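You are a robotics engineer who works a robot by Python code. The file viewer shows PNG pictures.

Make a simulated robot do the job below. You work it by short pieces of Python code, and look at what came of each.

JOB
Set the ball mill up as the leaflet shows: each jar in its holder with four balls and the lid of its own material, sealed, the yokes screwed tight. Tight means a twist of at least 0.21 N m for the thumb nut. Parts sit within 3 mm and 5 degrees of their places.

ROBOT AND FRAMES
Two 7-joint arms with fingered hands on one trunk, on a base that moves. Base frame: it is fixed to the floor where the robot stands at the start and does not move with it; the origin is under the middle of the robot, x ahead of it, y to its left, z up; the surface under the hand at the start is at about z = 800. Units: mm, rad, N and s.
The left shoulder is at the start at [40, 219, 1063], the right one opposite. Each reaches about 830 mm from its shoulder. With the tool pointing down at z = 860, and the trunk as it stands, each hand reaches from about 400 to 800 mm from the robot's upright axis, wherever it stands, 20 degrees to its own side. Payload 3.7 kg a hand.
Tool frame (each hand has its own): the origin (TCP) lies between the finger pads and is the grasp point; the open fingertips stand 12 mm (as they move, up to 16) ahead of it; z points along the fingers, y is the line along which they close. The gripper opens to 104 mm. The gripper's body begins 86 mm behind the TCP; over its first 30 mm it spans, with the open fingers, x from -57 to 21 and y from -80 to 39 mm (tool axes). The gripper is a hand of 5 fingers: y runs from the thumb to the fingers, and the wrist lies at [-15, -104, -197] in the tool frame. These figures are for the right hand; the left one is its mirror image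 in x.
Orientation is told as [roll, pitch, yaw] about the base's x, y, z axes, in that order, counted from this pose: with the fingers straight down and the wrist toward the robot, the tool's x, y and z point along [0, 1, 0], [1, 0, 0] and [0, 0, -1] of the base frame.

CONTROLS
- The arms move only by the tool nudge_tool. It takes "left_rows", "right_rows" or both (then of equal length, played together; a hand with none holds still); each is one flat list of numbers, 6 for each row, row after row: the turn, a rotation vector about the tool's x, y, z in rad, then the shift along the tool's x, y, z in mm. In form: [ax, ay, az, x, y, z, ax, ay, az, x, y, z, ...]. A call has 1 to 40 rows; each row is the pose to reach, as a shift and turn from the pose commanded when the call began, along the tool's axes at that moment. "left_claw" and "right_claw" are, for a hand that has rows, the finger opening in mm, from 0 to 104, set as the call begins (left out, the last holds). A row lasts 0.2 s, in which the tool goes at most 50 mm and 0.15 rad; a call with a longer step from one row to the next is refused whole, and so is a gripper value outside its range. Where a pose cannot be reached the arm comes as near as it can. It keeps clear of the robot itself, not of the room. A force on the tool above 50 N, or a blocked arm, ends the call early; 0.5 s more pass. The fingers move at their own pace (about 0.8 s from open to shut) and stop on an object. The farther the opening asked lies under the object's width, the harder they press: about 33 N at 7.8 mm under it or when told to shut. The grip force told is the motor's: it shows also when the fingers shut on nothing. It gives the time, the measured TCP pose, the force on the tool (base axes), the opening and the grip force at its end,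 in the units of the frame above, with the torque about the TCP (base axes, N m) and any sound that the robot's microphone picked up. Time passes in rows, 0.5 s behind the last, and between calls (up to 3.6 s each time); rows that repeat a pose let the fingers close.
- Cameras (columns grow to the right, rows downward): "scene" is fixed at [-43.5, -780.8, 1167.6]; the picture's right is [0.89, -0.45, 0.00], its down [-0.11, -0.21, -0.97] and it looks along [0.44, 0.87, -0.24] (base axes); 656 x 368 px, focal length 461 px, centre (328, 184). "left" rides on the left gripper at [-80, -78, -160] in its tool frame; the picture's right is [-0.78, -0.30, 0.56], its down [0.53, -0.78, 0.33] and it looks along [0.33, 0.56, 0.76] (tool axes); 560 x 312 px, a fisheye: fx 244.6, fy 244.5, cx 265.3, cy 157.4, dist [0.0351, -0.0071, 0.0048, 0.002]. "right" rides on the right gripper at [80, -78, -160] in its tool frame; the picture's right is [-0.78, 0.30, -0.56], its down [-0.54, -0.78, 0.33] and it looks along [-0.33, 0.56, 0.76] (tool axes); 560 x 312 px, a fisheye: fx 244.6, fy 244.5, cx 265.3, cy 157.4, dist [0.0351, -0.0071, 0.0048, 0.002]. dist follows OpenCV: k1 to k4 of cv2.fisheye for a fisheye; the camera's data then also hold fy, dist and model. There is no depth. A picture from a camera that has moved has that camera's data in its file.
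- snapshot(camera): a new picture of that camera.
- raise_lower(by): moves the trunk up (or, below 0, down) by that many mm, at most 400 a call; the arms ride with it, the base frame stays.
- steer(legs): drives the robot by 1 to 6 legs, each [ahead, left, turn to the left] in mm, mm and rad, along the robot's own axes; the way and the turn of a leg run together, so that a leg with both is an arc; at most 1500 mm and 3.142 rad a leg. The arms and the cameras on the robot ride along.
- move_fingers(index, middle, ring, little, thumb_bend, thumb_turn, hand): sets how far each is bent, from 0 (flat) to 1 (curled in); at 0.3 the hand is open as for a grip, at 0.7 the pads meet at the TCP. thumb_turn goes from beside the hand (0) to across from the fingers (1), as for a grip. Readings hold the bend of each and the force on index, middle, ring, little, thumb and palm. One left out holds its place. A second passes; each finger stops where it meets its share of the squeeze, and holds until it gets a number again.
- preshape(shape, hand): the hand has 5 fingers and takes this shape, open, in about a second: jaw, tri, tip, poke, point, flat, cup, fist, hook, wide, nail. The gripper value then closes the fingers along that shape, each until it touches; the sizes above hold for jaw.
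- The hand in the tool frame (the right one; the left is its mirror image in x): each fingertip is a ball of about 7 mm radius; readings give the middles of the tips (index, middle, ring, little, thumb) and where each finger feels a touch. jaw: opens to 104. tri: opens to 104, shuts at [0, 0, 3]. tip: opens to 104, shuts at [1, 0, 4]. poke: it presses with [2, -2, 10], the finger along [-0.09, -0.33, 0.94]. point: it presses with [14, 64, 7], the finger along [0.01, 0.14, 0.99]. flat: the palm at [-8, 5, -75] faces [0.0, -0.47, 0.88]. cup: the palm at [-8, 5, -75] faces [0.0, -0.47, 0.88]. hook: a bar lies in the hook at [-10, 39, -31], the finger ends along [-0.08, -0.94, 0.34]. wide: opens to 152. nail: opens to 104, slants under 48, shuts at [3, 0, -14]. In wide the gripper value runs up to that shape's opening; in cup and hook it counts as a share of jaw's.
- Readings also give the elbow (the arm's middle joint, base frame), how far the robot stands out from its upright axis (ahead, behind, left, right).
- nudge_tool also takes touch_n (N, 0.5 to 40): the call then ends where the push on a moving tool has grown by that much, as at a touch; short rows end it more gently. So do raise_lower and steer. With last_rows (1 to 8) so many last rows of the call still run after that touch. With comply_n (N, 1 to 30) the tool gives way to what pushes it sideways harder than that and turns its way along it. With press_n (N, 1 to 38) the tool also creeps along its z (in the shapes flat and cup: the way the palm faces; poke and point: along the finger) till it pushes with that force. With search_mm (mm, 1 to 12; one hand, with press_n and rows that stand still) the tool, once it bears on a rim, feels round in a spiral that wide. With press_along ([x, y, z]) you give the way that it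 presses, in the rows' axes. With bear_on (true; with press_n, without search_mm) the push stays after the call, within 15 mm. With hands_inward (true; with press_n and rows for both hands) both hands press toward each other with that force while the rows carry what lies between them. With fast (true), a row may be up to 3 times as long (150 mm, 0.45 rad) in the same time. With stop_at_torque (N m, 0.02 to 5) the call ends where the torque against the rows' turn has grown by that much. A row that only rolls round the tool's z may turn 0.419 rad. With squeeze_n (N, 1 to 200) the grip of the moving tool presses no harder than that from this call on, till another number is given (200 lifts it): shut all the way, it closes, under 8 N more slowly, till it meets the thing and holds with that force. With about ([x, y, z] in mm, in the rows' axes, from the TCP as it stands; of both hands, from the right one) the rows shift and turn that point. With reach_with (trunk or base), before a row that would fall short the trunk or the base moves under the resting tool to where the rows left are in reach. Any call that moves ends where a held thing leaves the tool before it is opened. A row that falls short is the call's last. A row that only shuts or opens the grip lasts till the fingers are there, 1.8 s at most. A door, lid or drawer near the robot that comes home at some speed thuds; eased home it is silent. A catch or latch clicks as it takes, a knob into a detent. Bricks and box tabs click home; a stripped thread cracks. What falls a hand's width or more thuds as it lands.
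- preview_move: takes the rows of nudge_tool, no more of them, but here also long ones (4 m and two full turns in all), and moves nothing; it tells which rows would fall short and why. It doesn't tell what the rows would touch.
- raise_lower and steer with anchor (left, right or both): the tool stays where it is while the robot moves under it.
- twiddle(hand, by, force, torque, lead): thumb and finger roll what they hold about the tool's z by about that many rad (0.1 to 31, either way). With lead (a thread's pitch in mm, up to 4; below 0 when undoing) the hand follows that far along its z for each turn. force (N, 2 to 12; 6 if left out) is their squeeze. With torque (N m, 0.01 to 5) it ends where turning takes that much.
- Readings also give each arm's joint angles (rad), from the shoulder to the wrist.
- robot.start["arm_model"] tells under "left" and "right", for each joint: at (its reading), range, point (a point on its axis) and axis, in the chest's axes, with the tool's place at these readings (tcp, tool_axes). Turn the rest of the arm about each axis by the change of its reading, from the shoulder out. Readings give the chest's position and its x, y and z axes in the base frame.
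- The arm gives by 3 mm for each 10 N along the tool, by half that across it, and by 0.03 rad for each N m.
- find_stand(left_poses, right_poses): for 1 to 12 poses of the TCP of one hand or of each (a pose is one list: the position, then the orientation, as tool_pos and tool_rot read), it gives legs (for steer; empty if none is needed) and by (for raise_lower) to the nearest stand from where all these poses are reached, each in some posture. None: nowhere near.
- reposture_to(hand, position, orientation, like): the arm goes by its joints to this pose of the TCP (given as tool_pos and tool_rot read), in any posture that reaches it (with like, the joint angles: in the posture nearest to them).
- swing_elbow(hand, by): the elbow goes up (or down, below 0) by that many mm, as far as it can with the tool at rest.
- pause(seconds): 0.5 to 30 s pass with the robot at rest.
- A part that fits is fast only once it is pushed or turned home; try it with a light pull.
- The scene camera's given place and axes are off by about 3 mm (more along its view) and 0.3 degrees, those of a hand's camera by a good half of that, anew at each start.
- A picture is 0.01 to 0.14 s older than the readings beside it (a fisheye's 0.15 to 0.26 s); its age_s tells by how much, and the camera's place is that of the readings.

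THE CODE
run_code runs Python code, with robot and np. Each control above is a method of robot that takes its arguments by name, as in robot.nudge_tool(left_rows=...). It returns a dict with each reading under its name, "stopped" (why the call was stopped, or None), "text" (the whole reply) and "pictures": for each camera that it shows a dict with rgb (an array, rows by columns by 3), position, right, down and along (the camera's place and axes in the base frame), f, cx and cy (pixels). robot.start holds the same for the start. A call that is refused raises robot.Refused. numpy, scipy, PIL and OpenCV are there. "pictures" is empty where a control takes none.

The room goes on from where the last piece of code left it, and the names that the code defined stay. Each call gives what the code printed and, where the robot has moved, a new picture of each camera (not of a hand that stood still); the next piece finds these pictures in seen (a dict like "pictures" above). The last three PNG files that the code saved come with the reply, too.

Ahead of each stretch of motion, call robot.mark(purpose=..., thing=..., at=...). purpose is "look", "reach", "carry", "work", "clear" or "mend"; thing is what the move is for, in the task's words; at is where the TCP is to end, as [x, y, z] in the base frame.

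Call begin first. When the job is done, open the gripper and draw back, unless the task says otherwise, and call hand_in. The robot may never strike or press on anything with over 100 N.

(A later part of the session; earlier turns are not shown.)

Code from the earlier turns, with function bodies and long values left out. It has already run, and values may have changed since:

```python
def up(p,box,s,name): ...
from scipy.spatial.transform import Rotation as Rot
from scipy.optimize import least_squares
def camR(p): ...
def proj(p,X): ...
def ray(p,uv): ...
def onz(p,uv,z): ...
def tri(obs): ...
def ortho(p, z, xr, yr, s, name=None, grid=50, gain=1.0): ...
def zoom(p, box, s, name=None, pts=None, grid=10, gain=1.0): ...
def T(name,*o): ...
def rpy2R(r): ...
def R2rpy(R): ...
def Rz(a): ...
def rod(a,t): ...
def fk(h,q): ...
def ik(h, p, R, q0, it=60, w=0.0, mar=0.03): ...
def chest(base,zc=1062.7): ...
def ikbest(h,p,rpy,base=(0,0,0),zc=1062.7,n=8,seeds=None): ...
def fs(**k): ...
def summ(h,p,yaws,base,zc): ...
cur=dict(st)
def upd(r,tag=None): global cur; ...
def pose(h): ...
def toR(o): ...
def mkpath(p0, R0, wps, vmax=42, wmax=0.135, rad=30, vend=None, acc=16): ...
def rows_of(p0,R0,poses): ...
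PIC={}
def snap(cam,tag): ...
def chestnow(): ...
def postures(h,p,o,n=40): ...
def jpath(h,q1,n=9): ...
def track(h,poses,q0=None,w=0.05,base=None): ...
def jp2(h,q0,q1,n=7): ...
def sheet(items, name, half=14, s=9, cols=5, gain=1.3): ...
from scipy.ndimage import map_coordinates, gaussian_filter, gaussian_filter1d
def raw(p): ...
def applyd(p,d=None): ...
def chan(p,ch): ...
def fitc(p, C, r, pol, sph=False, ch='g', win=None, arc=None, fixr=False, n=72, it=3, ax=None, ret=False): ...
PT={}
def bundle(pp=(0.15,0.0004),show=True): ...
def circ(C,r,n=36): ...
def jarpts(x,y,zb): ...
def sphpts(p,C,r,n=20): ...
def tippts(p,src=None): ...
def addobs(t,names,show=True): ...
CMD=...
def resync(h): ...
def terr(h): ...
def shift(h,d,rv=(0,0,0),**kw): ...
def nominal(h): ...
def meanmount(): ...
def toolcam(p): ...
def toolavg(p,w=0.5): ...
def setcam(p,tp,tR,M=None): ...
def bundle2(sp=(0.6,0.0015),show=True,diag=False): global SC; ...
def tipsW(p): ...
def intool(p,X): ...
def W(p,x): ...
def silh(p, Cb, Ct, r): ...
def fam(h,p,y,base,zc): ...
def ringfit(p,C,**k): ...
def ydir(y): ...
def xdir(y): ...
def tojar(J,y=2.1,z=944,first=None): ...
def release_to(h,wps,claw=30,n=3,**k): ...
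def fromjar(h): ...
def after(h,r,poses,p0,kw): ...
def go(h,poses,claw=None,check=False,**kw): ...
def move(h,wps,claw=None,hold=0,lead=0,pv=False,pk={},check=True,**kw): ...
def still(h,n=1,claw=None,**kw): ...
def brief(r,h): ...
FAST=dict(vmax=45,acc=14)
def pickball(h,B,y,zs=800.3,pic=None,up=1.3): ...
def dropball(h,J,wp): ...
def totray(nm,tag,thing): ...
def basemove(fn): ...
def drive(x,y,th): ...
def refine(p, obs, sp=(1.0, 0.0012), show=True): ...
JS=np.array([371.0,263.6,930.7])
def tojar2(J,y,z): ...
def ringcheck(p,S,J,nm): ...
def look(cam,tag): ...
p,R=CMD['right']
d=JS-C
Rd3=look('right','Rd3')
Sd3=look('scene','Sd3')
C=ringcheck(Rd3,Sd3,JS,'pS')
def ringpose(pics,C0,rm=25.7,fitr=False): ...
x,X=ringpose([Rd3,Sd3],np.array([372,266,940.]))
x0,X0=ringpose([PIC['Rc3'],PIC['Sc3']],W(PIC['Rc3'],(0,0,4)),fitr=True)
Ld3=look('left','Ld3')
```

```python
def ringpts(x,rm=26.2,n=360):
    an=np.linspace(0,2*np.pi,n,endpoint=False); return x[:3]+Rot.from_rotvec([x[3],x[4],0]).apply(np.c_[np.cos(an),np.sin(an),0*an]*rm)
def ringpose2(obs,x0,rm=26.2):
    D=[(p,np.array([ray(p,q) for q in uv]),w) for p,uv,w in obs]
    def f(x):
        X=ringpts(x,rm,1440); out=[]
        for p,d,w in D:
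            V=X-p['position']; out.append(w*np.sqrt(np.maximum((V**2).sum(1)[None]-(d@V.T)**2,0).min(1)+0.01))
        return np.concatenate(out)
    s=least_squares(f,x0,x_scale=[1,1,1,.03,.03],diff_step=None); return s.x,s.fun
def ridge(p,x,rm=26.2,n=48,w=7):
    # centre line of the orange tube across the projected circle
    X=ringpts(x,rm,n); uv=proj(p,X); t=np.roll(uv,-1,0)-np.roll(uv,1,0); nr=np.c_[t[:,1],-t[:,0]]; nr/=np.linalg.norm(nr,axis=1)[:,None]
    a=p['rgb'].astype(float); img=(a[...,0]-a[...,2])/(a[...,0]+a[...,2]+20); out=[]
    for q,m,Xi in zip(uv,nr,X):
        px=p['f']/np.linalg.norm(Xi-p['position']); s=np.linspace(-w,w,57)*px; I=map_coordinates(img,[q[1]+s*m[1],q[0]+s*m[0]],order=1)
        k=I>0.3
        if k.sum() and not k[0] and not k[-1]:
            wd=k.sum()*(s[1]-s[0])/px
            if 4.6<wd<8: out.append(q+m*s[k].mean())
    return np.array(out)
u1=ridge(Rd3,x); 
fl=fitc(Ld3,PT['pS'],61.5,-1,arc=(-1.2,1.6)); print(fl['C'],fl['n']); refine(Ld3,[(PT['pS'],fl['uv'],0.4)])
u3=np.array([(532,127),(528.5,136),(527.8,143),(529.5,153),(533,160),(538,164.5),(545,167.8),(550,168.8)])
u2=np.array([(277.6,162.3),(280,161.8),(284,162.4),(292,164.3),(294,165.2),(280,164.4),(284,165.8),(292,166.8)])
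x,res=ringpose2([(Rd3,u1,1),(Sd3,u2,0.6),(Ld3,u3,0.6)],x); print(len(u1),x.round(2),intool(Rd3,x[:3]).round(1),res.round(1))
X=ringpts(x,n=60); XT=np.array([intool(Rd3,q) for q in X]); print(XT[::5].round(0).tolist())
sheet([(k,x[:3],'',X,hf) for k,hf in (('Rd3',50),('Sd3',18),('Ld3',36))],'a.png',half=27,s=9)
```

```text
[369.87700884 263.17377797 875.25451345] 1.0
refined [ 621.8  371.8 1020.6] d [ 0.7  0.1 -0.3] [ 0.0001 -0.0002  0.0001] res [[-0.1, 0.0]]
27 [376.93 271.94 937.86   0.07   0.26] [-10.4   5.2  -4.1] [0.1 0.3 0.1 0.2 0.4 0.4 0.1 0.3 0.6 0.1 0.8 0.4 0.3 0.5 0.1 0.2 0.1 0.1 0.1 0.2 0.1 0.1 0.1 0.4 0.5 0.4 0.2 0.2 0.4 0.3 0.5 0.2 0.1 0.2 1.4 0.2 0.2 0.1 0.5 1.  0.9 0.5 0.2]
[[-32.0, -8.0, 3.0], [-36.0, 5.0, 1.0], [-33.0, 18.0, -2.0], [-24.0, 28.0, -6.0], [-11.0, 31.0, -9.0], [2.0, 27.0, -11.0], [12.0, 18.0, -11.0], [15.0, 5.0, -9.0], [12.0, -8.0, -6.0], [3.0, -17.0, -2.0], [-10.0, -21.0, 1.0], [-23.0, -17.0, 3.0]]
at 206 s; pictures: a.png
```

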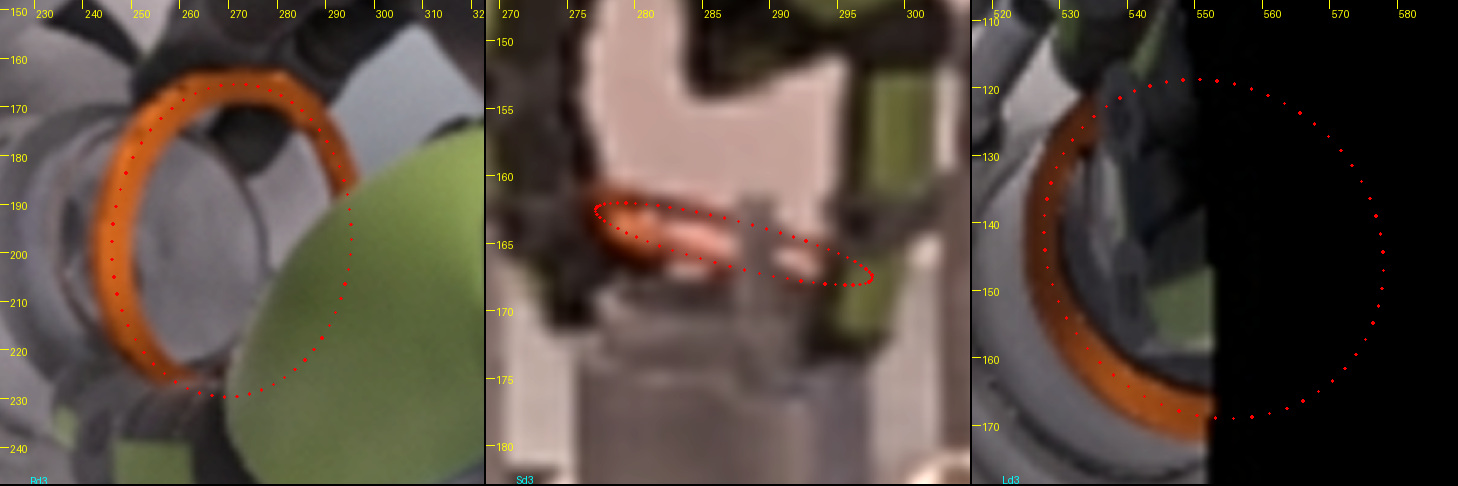

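```python
ringx=x.copy(); u=np.r_[x[:2]-JS[:2],0]; off=np.linalg.norm(u); u/=off
E=X[np.argmax(X@u)]; print(off,u,E)
robot.mark(purpose='mend',thing='seal ring',at=[440,360,980])
r=upd(robot.preshape(shape='point',hand='left')); tipL=np.array(r['left_fingertips'][0]); print(r['left_fingertips'])
yw=np.arctan2(-u[1],-u[0]); Rp_=rpy2R([0,-0.66,yw])
def tcp_for(tip): return tip-Rp_@tipL
tg=E+u*(10+14)+[0,0,-1.5]; print(tcp_for(tg), (tcp_for(tg)+np.array(r['left_fingertips'])@Rp_.T).round())
wp=[(tcp_for(tg+u*90+[0,0,60]),Rp_),(tcp_for(tg+u*35+[0,0,12]),Rp_),(tcp_for(tg),Rp_)]
move('left',wp,pv=True)
for q,e,er,el in track('left',mkpath(*CMD['left'],wp))[::3]: print(q.round(2),round(e,1),el.round())
```

```text
10.233124519795645 [0.57948444 0.81498331 0.        ] [392.01276586 293.22296539 935.41328907]
[[-14.3, 65.2, -2.1], [8.3, -6.2, -55.2], [25.5, -10.7, -55.9], [38.7, -9.5, -61.8], [-19.1, 33.5, -26.8]]
[446.67633193 345.42435657 892.27908663] [[406. 313. 934.]
 [476. 372. 932.]
 [492. 365. 930.]
 [505. 360. 935.]
 [425. 348. 934.]]
16 rows: every row is in reach
left fingertips at the last pose, as now bent (base frame): [[407.0, 314.0, 935.0], [478.0, 374.0, 932.0], [493.0, 367.0, 931.0], [506.0, 363.0, 935.0], [427.0, 350.0, 935.0]]
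[ 1.51  1.34 -1.37  1.74  1.78 -1.09 -0.31] 0.0 [ 323.  626. 1172.]
[ 1.37  1.42 -1.32  1.65  2.18 -1.1  -0.85] 0.0 [ 303.  637. 1164.]
[ 1.21  1.4  -1.28  1.47  2.51 -1.33 -1.37] 0.0 [ 306.  635. 1153.]
[ 1.06  1.29 -1.21  1.27  2.64 -1.68 -1.72] 0.0 [ 327.  620. 1129.]
[ 0.9   1.21 -1.15  1.25  2.63 -1.83 -1.93] 0.0 [ 336.  607. 1100.]
[ 0.74  1.21 -1.08  1.46  2.6  -1.62 -1.93] 0.0 [ 323.  611. 1084.]
at 208 s; pictures: scene, left
```

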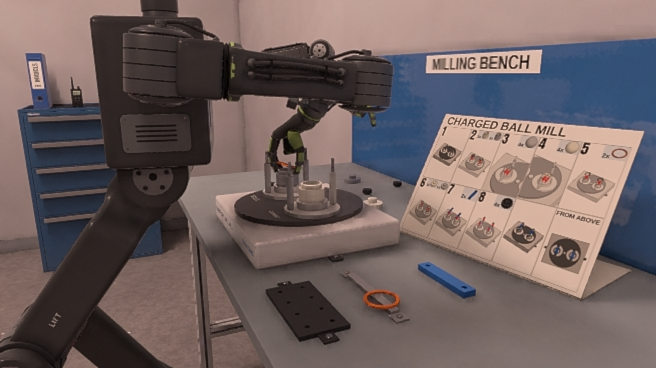

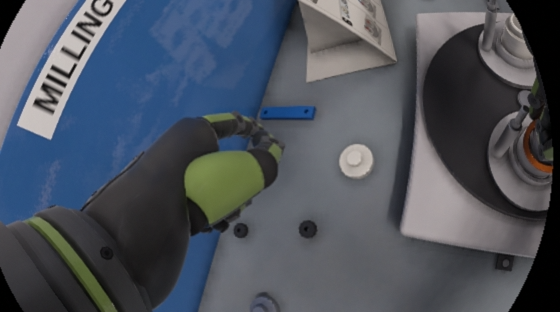

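```python
tg=E+u*(10+14); tg[2]=932.5
wp=[(tcp_for(tg+u*90+[0,0,60]),Rp_),(tcp_for(tg+u*35+[0,0,12]),Rp_),(tcp_for(tg),Rp_)]
r=move('left',wp,hold=1,pk=dict(vmax=36,acc=10,vend=5))
Le3=look('left','Le3'); Re3=look('right','Re3'); Se3=look('scene','Se3')
print(tipsW(Le3)[0],cur['right_wrist_force'],cur['right_finger forces'])
tp=sphpts(Le3,tipsW(Le3)[0],7)
sheet([('Le3',E,'',np.vstack([X,tp,circ(JS,22.4)]),55),('Re3',E,'',np.vstack([X,sphpts(Re3,tipsW(Le3)[0],7)]),60)],'a.png',half=38,s=9,gain=1.6)
```

```text
t 212.5 stop  | left [446.6, 348.4, 893.3] [-0.007, -0.661, -2.185] F [-0.5, 0.1, 0.5] T [-0.01, -0.06, -0.03] w 96.2 g 0.0
   ff [0.0, 0.0, 0.0, 0.1, 0.0, 0.1] q [0.99, 1.241, -1.421, 1.463, 2.697, -1.578, -2.002] elb [331.3, 612.0, 1107.1]
   >> right_touch: [[6.2, 23.4, 3.6], [-7.0, 23.5, 5.1], -, -, [-0.4, -20.6, 2.2]] / left joints allow a turn about the tool's z of: [1.396, -1.571]
   err [-0.1  3.   2.4] [ 0.002  0.005 -0.   ] 20 rows
[407.26215724 315.8711151  931.71668938] [-0.1, 1.0, 0.1] [1.0, 1.2, 0.1, 0.0, 0.5, 0.0]
at 213 s; pictures: scene, left, a.png
```

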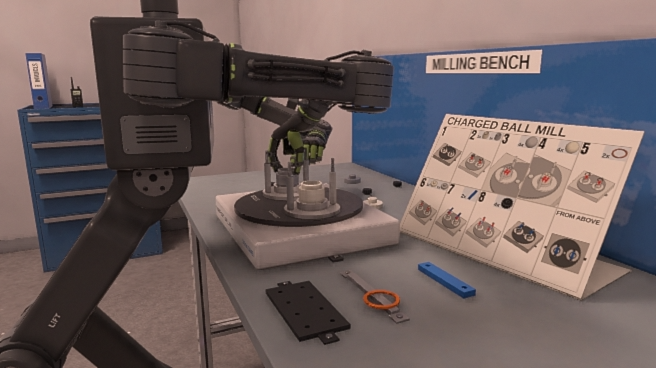

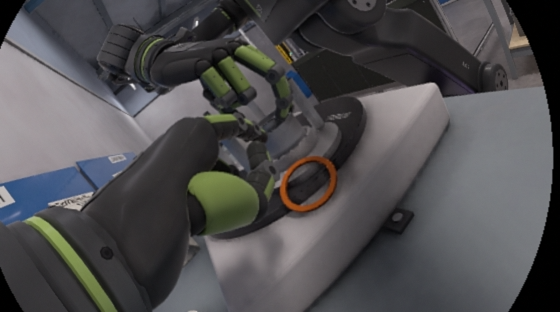

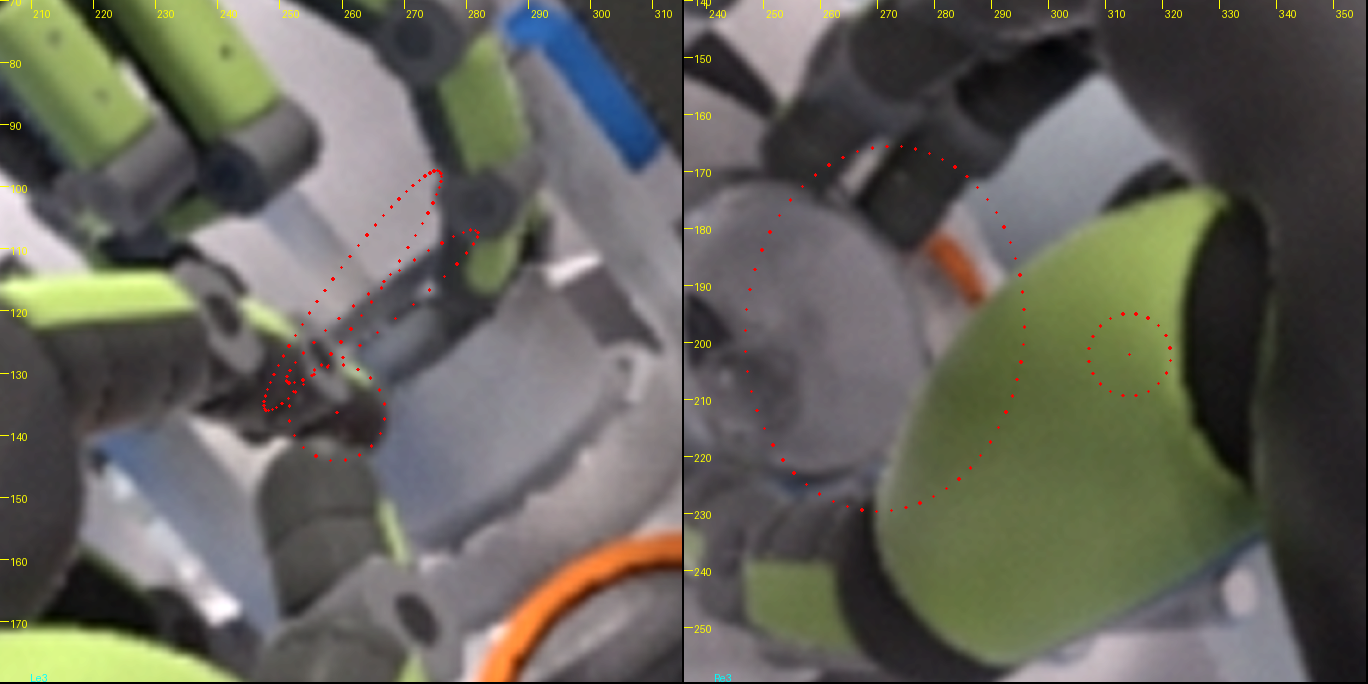

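```python
Le3=look('left','Le3'); Re3=look('right','Re3'); Se3=look('scene','Se3')
zoom(Le3,(235,110,385,250),8,'a.png',gain=1.6)
zoom(Se3,(230,140,350,215),10,'b.png',gain=1.4)
```

```text
at 213 s; pictures: a.png, b.png
```

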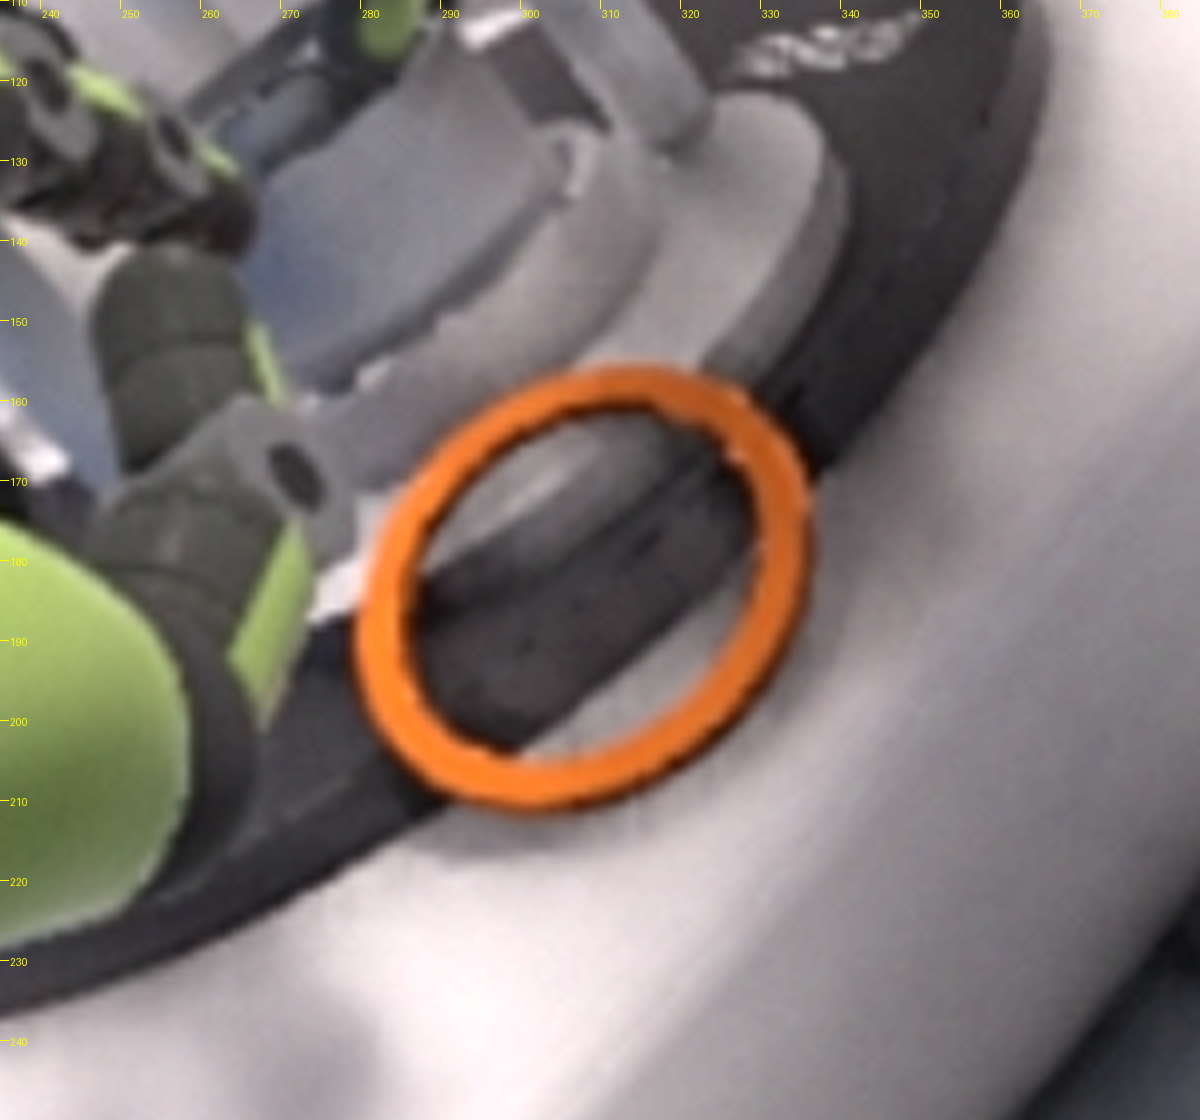

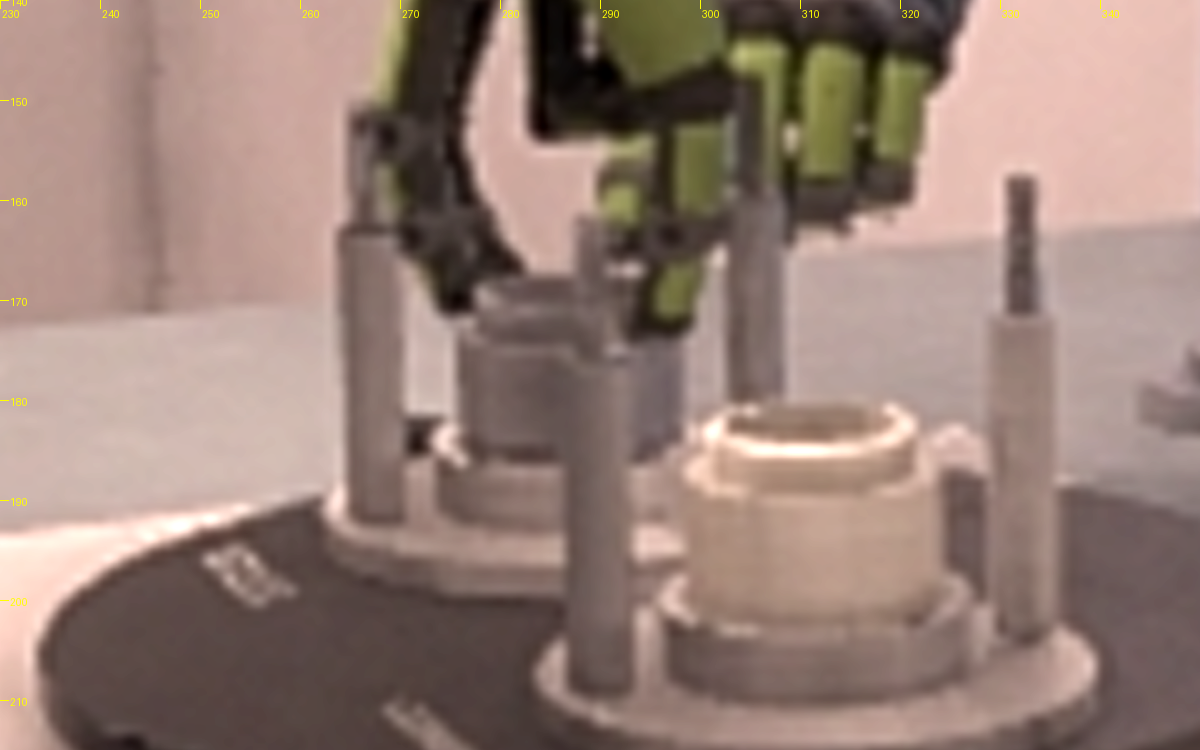

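```python
robot.mark(purpose='clear',thing='steel jar',at=[352,-100,1000])
r=still('right',1,claw=62)
p,R=CMD['right']
r=move('right',[((p[0],p[1],1000),R),((p[0]-4,p[1]-30,1022),R),((352,-30,1020),None),((340,-200,960),2.5)],claw=70,pk=FAST)
Lf3=look('left','Lf3')
def fitring(p,x0,it=3):
    x=np.array(x0,float)
    for i in range(it):
        u=ridge(p,x,w=9 if i==0 else 7); x,res=ringpose2([(p,u,1)],x)
    return x,len(u),np.abs(res).mean()
c0=onz(Lf3,(307.5,183.5),875); print(c0)
pts=np.array([(314,158),(326,162),(333,175),(330,190),(318,203),(303,208.7),(289,204),(282.5,190),(287,174),(299,162)])
for x0 in([*c0,-0.3,0.1],[*c0,0,0]):
    x,res=ringpose2([(Lf3,pts,1)],np.array(x0)); x,n,e=fitring(Lf3,x); print(x.round(2),n,e)
X=ringpts(x,n=60); print(X[::5].round().tolist())
fl=fitc(Lf3,PT['pS'],61.5,-1,arc=(2.2,3.3),fixr=True); print(fl['C'] if fl else None)
sheet([('Lf3',x[:3],'',np.vstack([X,circ(PT['pS'],61.5,90),circ((367.8,183.5,867),149,180),circ((367.8,183.5,859.5),149,180)]),70)],'a.png',half=55,s=9,gain=1.6)
```

```text
t 214.1 stop  | right [370.6, 261.3, 934.0] [-0.002, -0.002, 2.101] F [-0.8, -0.2, 0.4] T [0.02, -0.01, 0.0] w 61.9 g 0.0
   ff [0.0, 0.1, 0.1, 0.1, 0.0, 0.0] q [1.482, -0.075, -1.613, 1.569, 1.943, -1.059, -0.836] elb [365.6, -108.2, 1145.4]
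   >> right_mean force: [-0.05, 0.32, 0.53] / right joints allow a turn about the tool's z of: [2.269, -0.873]
   err [-2.9 -1.5 -1. ] [ 0.003 -0.001  0.001] 1 rows
t 218.1 stop  | right [337.5, -200.6, 957.4] [-0.002, 0.0, 2.503] F [0.1, -0.8, -0.9] T [-0.02, 0.0, 0.0] w 68.4 g 0.1
   ff [0.0, 0.0, 0.0, 0.0, 0.0, 0.0] q [1.403, 1.023, -1.41, 1.766, 2.091, -1.859, -1.918] elb [161.3, -371.8, 1145.5]
   >> right joints allow a turn about the tool's z of: [2.443, -1.396]
   err [-2.5 -0.6 -2.6] [ 0.002 -0.001  0.003] 15 rows
[406.51710173 336.66572059 875.        ]
[400.8  322.   867.89  -0.45   0.25] 34 0.17151383796918704
[400.77 322.26 868.03  -0.44   0.24] 36 0.19622011790628283
[[426.0, 321.0, 862.0], [422.0, 333.0, 857.0], [412.0, 342.0, 855.0], [399.0, 346.0, 857.0], [387.0, 343.0, 861.0], [378.0, 335.0, 868.0], [375.0, 324.0, 874.0], [379.0, 312.0, 879.0], [389.0, 302.0, 881.0], [402.0, 299.0, 879.0], [415.0, 301.0, 875.0], [424.0, 309.0, 868.0]]
[366.58161943 257.42890797 875.25451345]
at 218 s; pictures: scene, right, a.png
```

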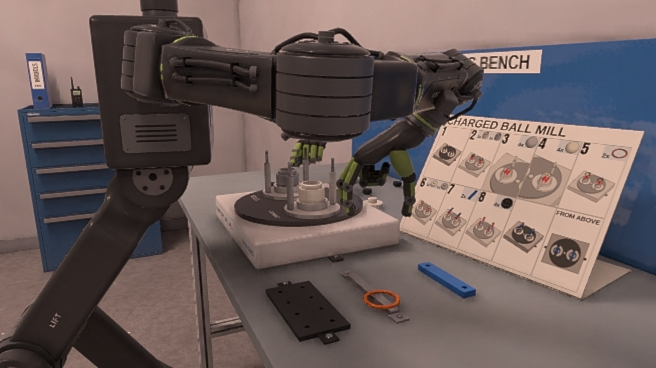

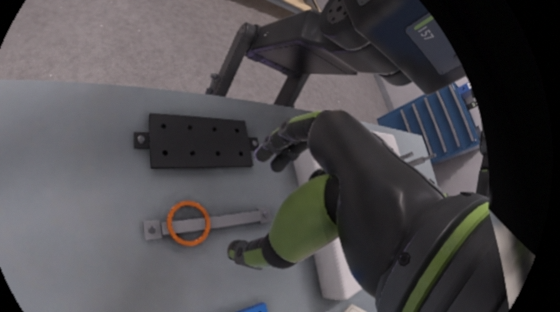

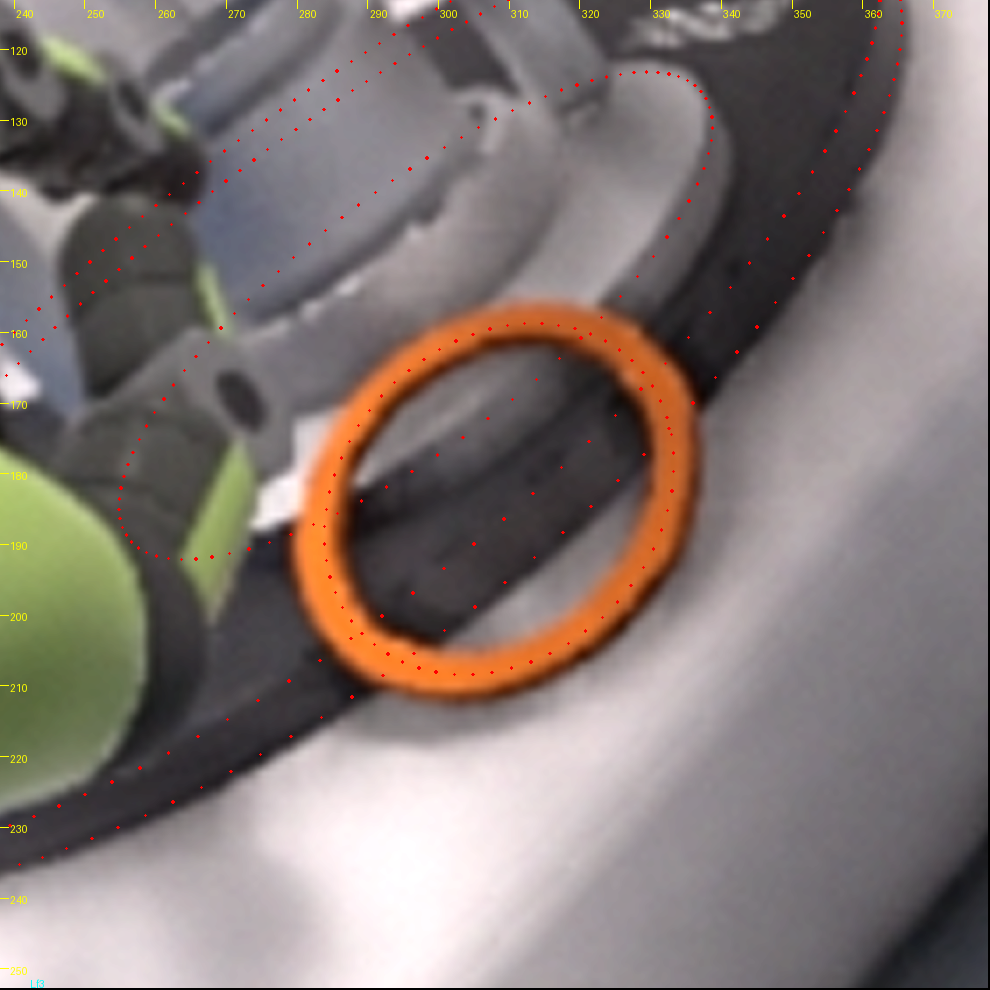

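```python
fl=fitc(Re3,PT['pS'],61.5,-1); refine(Re3,[(PT['pS'],fl['uv'],0.15)])
uL=ridge(Lf3,x); uR=np.array([(280.3,182.3),(283.3,185.2),(285.7,188.7),(287.5,191.7)])
x0=x.copy(); x0[:3]+=[1,9,5]
x,res=ringpose2([(Lf3,uL,1),(Re3,uR,2)],x0); print(x.round(2),np.abs(res).mean(),res[-4:])
X=ringpts(x,n=60); print(X[::5].round().tolist())
def clr(X,c,r,z): 
    d=np.hypot(*(X[:,:2]-c).T)-r; return np.hypot(np.maximum(d,0),np.maximum(X[:,2]-z,0))-3.1
print('planet',clr(X,PT['pS'][:2],61.3,875.5).min(),'disc',clr(X,np.array([367.8,183.5]),149,867.5).min(),'low',X[:,2].min()-3.1)
print('housing corner',tri([(PIC['L0'],(300,208.8)),(PIC['R0'],(26,53.3)),(PIC['Lc'],(454.5,215.5))]))
n=Rot.from_rotvec([x[3],x[4],0]).apply([0,0,1]); print(n, np.arctan2(n[1],n[0]), np.arccos(n[2]))
sheet([('Lf3',x[:3],'',X,45),('Re3',x[:3],'',X,45)],'a.png',half=35,s=9,gain=1.6)
```

```text
refined [371.  260.8 934.3] d [ 1.  -0.8 -0.3] [-0.0001 -0.0001 -0.    ] res [[-0.0, 0.0]]
[403.57 328.72 871.63  -0.39   0.22] 0.2724554216614297 [0.25602781 0.31566241 0.29987334 0.48790998]
[[429.0, 328.0, 866.0], [425.0, 340.0, 862.0], [415.0, 349.0, 860.0], [402.0, 353.0, 862.0], [390.0, 350.0, 866.0], [381.0, 342.0, 872.0], [378.0, 330.0, 877.0], [382.0, 318.0, 881.0], [392.0, 308.0, 883.0], [405.0, 304.0, 882.0], [417.0, 307.0, 877.0], [426.0, 316.0, 872.0]]
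planet -0.21182209713493627 disc -1.1600300578447205 low 857.1929765399384
housing corner (array([533.65454264, 369.6124881 , 844.51614525]), [array([-0.7,  0.6]), array([-0.3,  0.7]), array([ 0.4, -2.5])])
[0.21243857 0.37696875 0.90153448] 1.0576139675955412 0.4474935857507749
at 218 s; pictures: a.png
```

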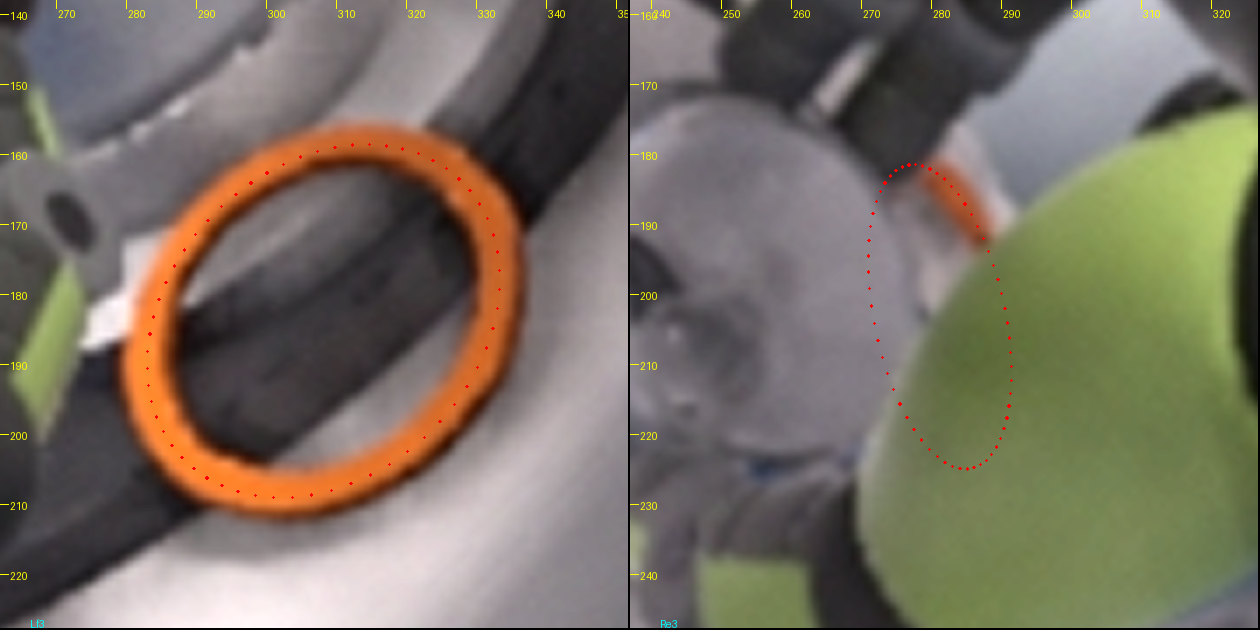

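```python
ringx=x.copy()
S=PIC['Sn']
def zat(p,uv,xy):
    d=ray(p,uv); t=((np.array(xy)-p['position'][:2])@d[:2])/(d[:2]@d[:2]); return (p['position']+t*d)[2]
zoom(S,(225,195,290,275),14,'a.png',gain=1.3,pts=np.vstack([circ((367.8,183.5,867.5),149,180),circ((367.8,183.5,859.5),149,180),circ((367.8,183.5,851),149,180)]))
for t,uv in (('Lm',(360.5,184)),('Ln',(337.5,156))): pass
zoom(PIC['Lc2'],(320,120,380,190),12,'b.png',gain=1.2)
zoom(PIC['Ld3'],(385,200,445,270),12,'c.png',gain=1.2)
```

```text
at 218 s; pictures: a.png, b.png, c.png
```

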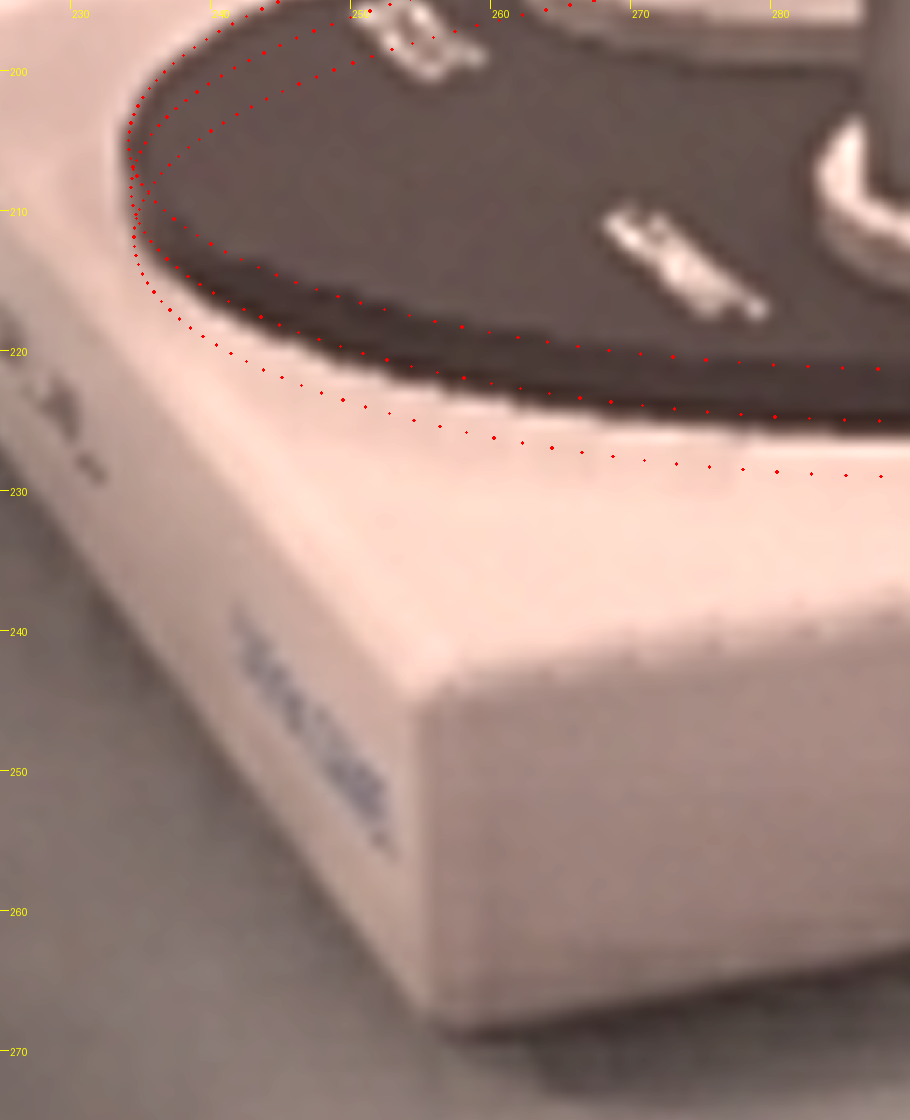

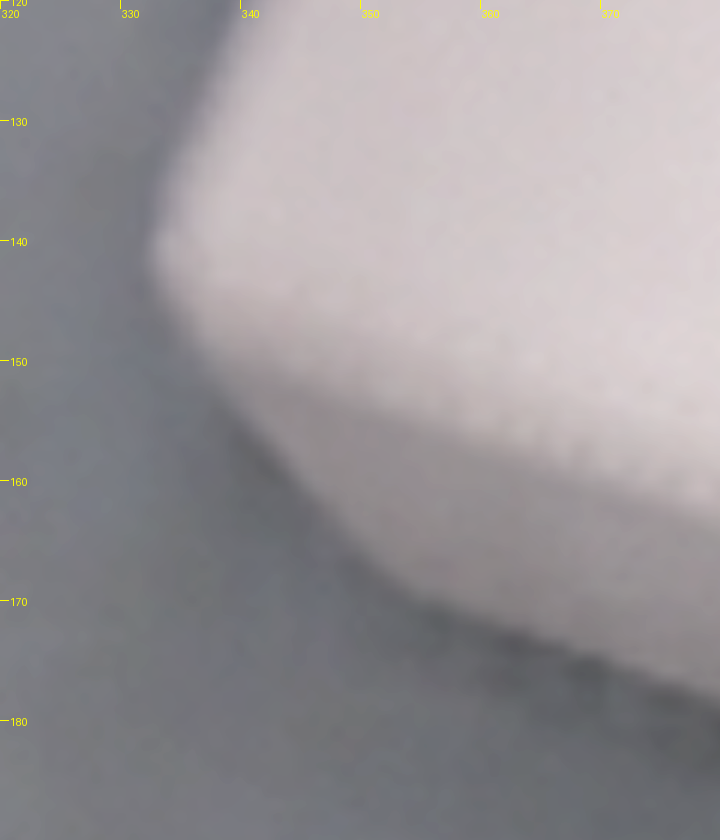

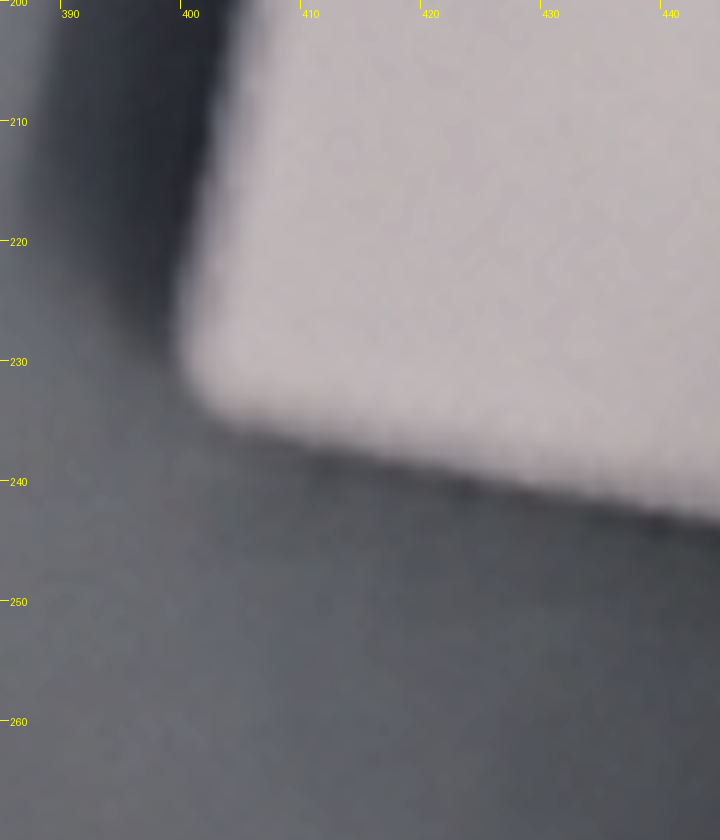

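```python
def dcyl(P,c,r,z):
    d=np.hypot(*(P[:,:2]-c).T)-r; return np.where((d<0)&(P[:,2]<z),-1,np.hypot(np.maximum(d,0),np.maximum(P[:,2]-z,0)))
def obst(P): return np.min([dcyl(P,PT['pS'][:2],61.3,875.5),dcyl(P,np.array([367.8,183.5]),149,867.5),dcyl(P,PT['pS'][:2],35,892),P[:,2]-856.3],0)
def ringgrip(x,yaw,lift=0,da=0,db=0):
    n=Rot.from_rotvec([x[3],x[4],0]).apply([0,0,1]); z=-n; y=ydir(yaw); y=y-z*(y@z); y/=np.linalg.norm(y); R=np.c_[np.cross(y,z),y,z]@Rot.from_rotvec([da,db,0]).as_matrix()
    return x[:3]+n*lift-R@np.array([0,-1,3.6]),R,n
TC=np.array([[-9.2,31.8,4],[9.2,31.8,4],[0,-35.5,3]]); TO=TC+[[0,6,0],[0,6,0],[0,-4,0]]
best=[]
for yaw in np.arange(-4.3,0.3,0.08):
    b=None
    for da in(-0.04,0,0.04):
      for db in(-0.1,-0.05,0,0.05,0.1):
        for lift in np.arange(-2,8,0.5):
            p,R,n=ringgrip(ringx,yaw,lift,da,db); P=np.vstack([TC,TO])@R.T+p
            if obst(P).min()>=7.8:
                o=(P[:3]-ringx[:3])@n; c=np.abs(o).max()
                if b is None or c<b[0]: b=(round(c,1),round(yaw,2),lift,da,db,o.round(1))
                break
    if b: best.append(b)
for b in sorted(best,key=lambda b:b[0])[:10]: print(b)
p,R,n=ringgrip(ringx,-3.85); c,Rc=chestnow()
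wp=[(CMD['left'][0]+u*25+[0,0,70],CMD['left'][1]),(p+n*110,None),(p+n*70,R),(p,R)]
for q,e,er,el in track('left',mkpath(*CMD['left'],wp))[::3]: print(q.round(2),round(e,1),el.round())
move('left',wp,pv=True)
```

```text
(0.9, -3.9, 0.0, 0, -0.05, array([ 0.1, -0.9,  0.6]))
(1.4, -3.98, 0.5, -0.04, 0, array([ 1.4,  1.4, -0.3]))
(1.6, -3.82, 1.0, 0, -0.05, array([1.1, 0.1, 1.6]))
(1.6, -3.1, 1.0, 0, 0.1, array([-0.3,  1.5,  1.6]))
(1.6, -1.1, 1.0, 0, -0.05, array([1.1, 0.1, 1.6]))
(1.9, -0.38, 1.0, -0.04, 0, array([1.9, 1.9, 0.2]))
(2.1, -3.02, 1.5, 0, 0.1, array([0.2, 2. , 2.1]))
(2.4, -3.18, 1.0, -0.04, 0.05, array([1.5, 2.4, 0.2]))
(2.4, -1.02, 1.0, -0.04, -0.05, array([2.4, 1.5, 0.2]))
(2.6, -4.06, 2.0, 0, -0.1, array([2.5, 0.7, 2.6]))
[ 0.96  1.24 -1.37  1.45  2.69 -1.59 -2.  ] 0.0 [ 331.  611. 1109.]
[ 1.    1.28 -1.22  1.48  2.66 -1.76 -1.92] 0.0 [ 327.  617. 1122.]
[ 1.02  1.22 -1.15  1.54  2.52 -1.92 -2.11] 0.0 [ 339.  607. 1118.]
[ 1.11  1.2  -1.19  1.65  2.38 -2.01 -2.34] 0.0 [ 350.  601. 1123.]
[ 1.23  1.18 -1.31  1.78  2.22 -2.   -2.61] 0.0 [ 359.  596. 1134.]
[ 1.26  1.17 -1.34  1.95  2.02 -1.97 -2.85] 0.0 [ 361.  594. 1137.]
[ 1.17  1.1  -1.44  1.95  1.9  -1.81 -2.84] 0.0 [ 372.  580. 1115.]
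19 rows: every row is in reach
left fingertips at the last pose, as now bent (base frame): [[364.0, 380.0, 865.0], [417.0, 343.0, 932.0], [411.0, 332.0, 944.0], [405.0, 326.0, 953.0], [397.0, 374.0, 890.0]]
at 218 s; pictures: scene
```

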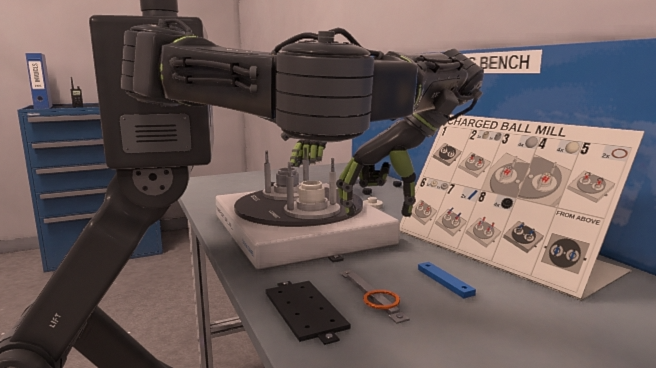

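```python
robot.mark(purpose='mend',thing='fallen seal ring',at=[404,330,877])
p,R,n=ringgrip(ringx,-1.1,1.0,0,-0.05); Rg=R; print(p,R2rpy(R))
r=move('left',[(CMD['left'][0]+u*15+[0,0,40],CMD['left'][1]),(p+n*95+[0,10,0],R)],pk=dict(acc=12))
r=upd(robot.preshape(shape='tri',hand='left'))
r=move('left',[(p+n*30,R)],claw=66,hold=1,pk=dict(vend=8))
Lg3=look('left','Lg3')
fl=fitc(Lg3,PT['pS'],61.5,-1); print(fl['C'],fl['r'],fl['n'])
X=ringpts(ringx,n=60)
sheet([('Lg3',ringx[:3],'',np.vstack([X,circ(PT['pS'],61.5,90),circ((367.8,183.5,867.5),149,180),tippts(Lg3)]),90)],'a.png',half=55,s=9,gain=1.4)
```

```text
[405.21444213 329.70479699 875.92800386] [-0.44052005 -0.22436205 -1.00866621]
t 221.2 stop  | left [428.1, 375.7, 962.9] [-0.443, -0.221, -1.007] F [-0.5, -0.1, 0.0] T [0.01, 0.03, 0.03] w 96.2 g 0.2
   ff [0.1, 0.0, 0.0, 0.1, 0.1, 0.0] q [1.019, 1.831, -1.367, 2.08, 2.59, -0.838, -0.981] elb [186.2, 668.6, 1209.5]
   >> left joints allow a turn about the tool's z of: [2.793, -0.873]
   err [2.7 0.2 1.3] [0.002 0.004 0.001] 13 rows
t 224.3 stop  | left [413.5, 342.0, 904.6] [-0.441, -0.223, -1.005] F [-0.1, -0.4, 0.8] T [-0.02, 0.02, 0.0] w 66.5 g 0.0
   ff [0.0, 0.0, 0.0, 0.1, 0.1, 0.0] q [0.949, 1.728, -1.491, 2.124, 2.56, -0.623, -1.073] elb [216.8, 663.0, 1195.7]
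   >> left joints allow a turn about the tool's z of: [2.967, -0.349]
   err [1.9 1.  1.6] [0.001 0.001 0.004] 6 rows
[371.9254987  261.14229762 875.25451345] 61.57124332710701 0.6666666666666666
at 224 s; pictures: scene, left, a.png
```

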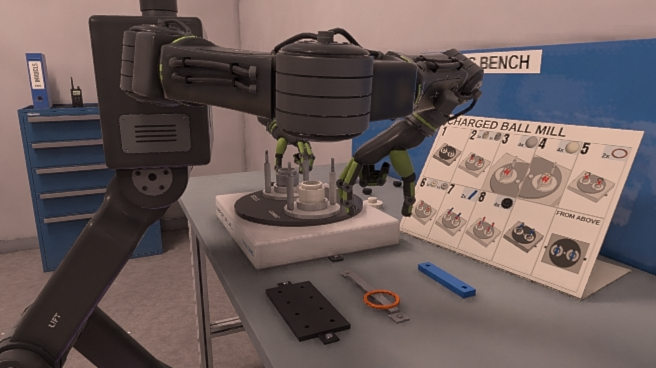

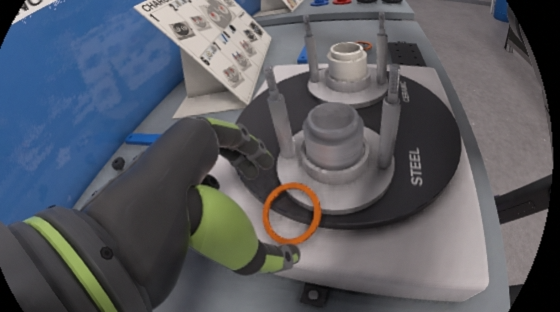

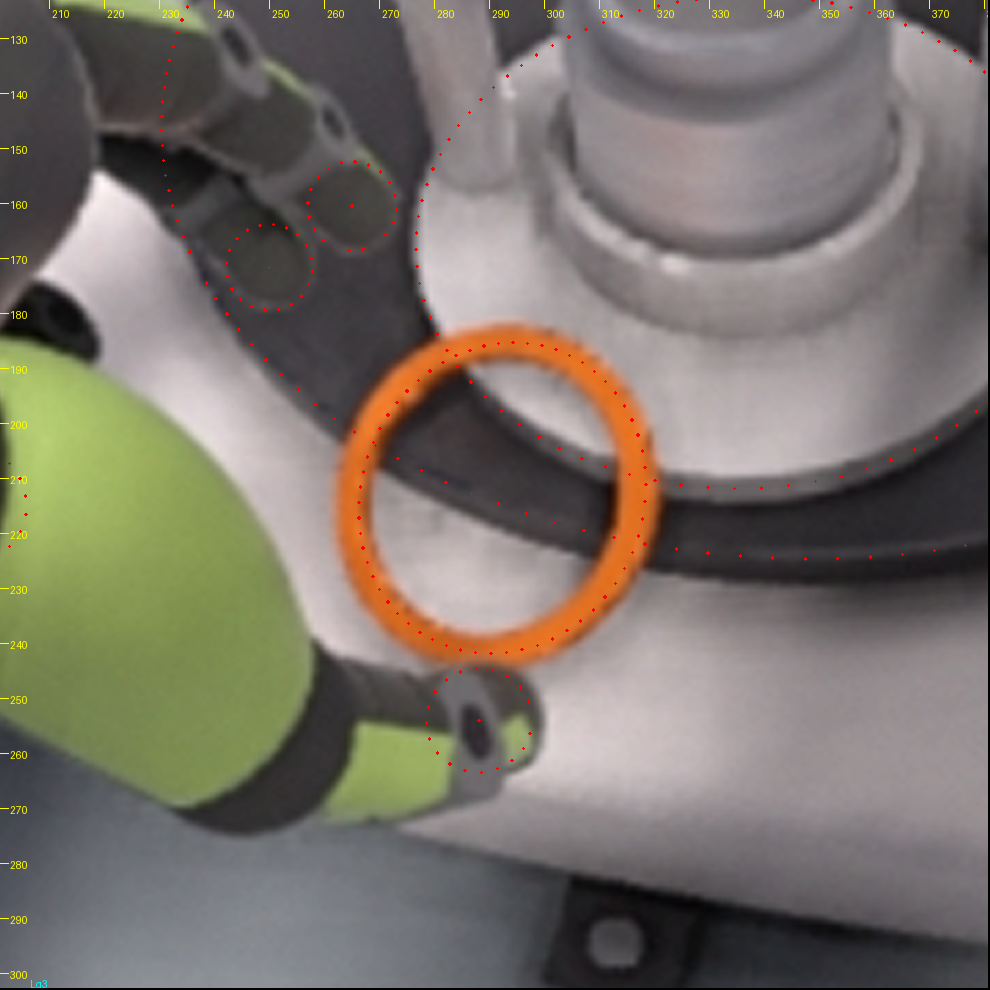

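```python
fc=fitc(Lg3,PT['mC'],19.2,1); print(fc['C'],fc['r'])
fl=fitc(Lg3,PT['pS'],61.5,-1,arc=(0.2,3.6)); print(fl['C'],fl['r'])
refine(Lg3,[(PT['pS'],fl['uv'],0.2),(PT['mC'],fc['uv'],0.3)])
uG=ridge(Lg3,ringx)
x,res=ringpose2([(Lf3,uL,0.6),(Lg3,uG,1),(Re3,uR,1)],ringx.copy()); print(x.round(2),np.abs(res).mean())
x1,res=ringpose2([(Lg3,uG,1)],ringx.copy()); print(x1.round(2),np.abs(res).mean())
X=ringpts(x,n=60); print('planet',clr(X,PT['pS'][:2],61.3,875.5).min(),'disc',clr(X,np.array([367.8,183.5]),149,867.5).min(),'low',X[:,2].min()-3.1)
print(intool(Lg3,x[:3]).round(1),(Lg3['eR'].T@Rot.from_rotvec([x[3],x[4],0]).apply([0,0,1])).round(3))
```

```text
[364.82319962 102.91518143 930.22793327] 18.625119569485268
[371.93442598 261.13844224 875.25451345] 61.57414496908807
refined [412.8 344.2 904.2] d [-0.9  2.  -0.2] [-0.0003  0.0001  0.0001] res [[0.1, 0.1], [-0.2, -0.3]]
[404.01 330.37 871.59  -0.41   0.21] 0.38287130601906627
[404.31 330.   870.23  -0.4    0.22] 0.1484514922706356
planet 0.5874842140189735 disc -0.06126397301476594 low 856.8409505511748
[ 0.9 -0.4 36.4] [-0.046 -0.018 -0.999]
at 224 s; pictures: none, as the robot has not moved
```

```python
ringx=x.copy(); p,R=CMD['left']; d=R@np.array([0.6,0.6,0]); a=R[:,2]
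r=move('left',[(p+d+a*14,None),(p+d+a*35,None)],touch_n=1.5,pk=dict(vmax=4,acc=5),check=False)
Lh3=look('left','Lh3')
fl=fitc(Lh3,PT['pS'],61.5,-1,arc=(0.9,3.6)); refine(Lh3,[(PT['pS'],fl['uv'],0.2)])
x1,res=ringpose2([(Lh3,ridge(Lh3,ringx),1)],ringx.copy()); print(x1.round(2),intool(Lh3,x1[:3]).round(1),intool(Lh3,ringx[:3]).round(1))
sheet([('Lh3',ringx[:3],'',np.vstack([ringpts(ringx,n=60),tippts(Lh3)]),60)],'a.png',half=40,s=9,gain=1.4)
```

```text
t 226.6 stop stopped in row 9 (left hand): the force on the tool changed by as much | left [405.2, 332.4, 880.5] [-0.441, -0.223, -1.005] F [-0.1, -0.4, 0.1] T [0.01, 0.01, -0.04] w 66.5 g 0.0
   ff [0.0, 0.1, 0.1, 0.1, 0.7, 0.1] q [0.918, 1.684, -1.539, 2.129, 2.566, -0.546, -1.129] elb [225.7, 660.2, 1185.3]
   >> left_touch: [-, -, -, -, [4.4, -44.6, 11.0]] / left joints allow a turn about the tool's z of: [2.967, -0.175]
   err [1.7 5.6 8.5] [0.001 0.001 0.004] 9 rows
refined [405.7 334.3 879.2] d [ 0.1  1.4 -1.4] [ 0.0001 -0.0001 -0.    ] res [[-0.0, 0.1]]
[403.97 330.45 870.74  -0.4    0.22] [0.5 0.4 9.5] [0.2 0.7 8.8]
at 227 s; pictures: scene, left, a.png
```

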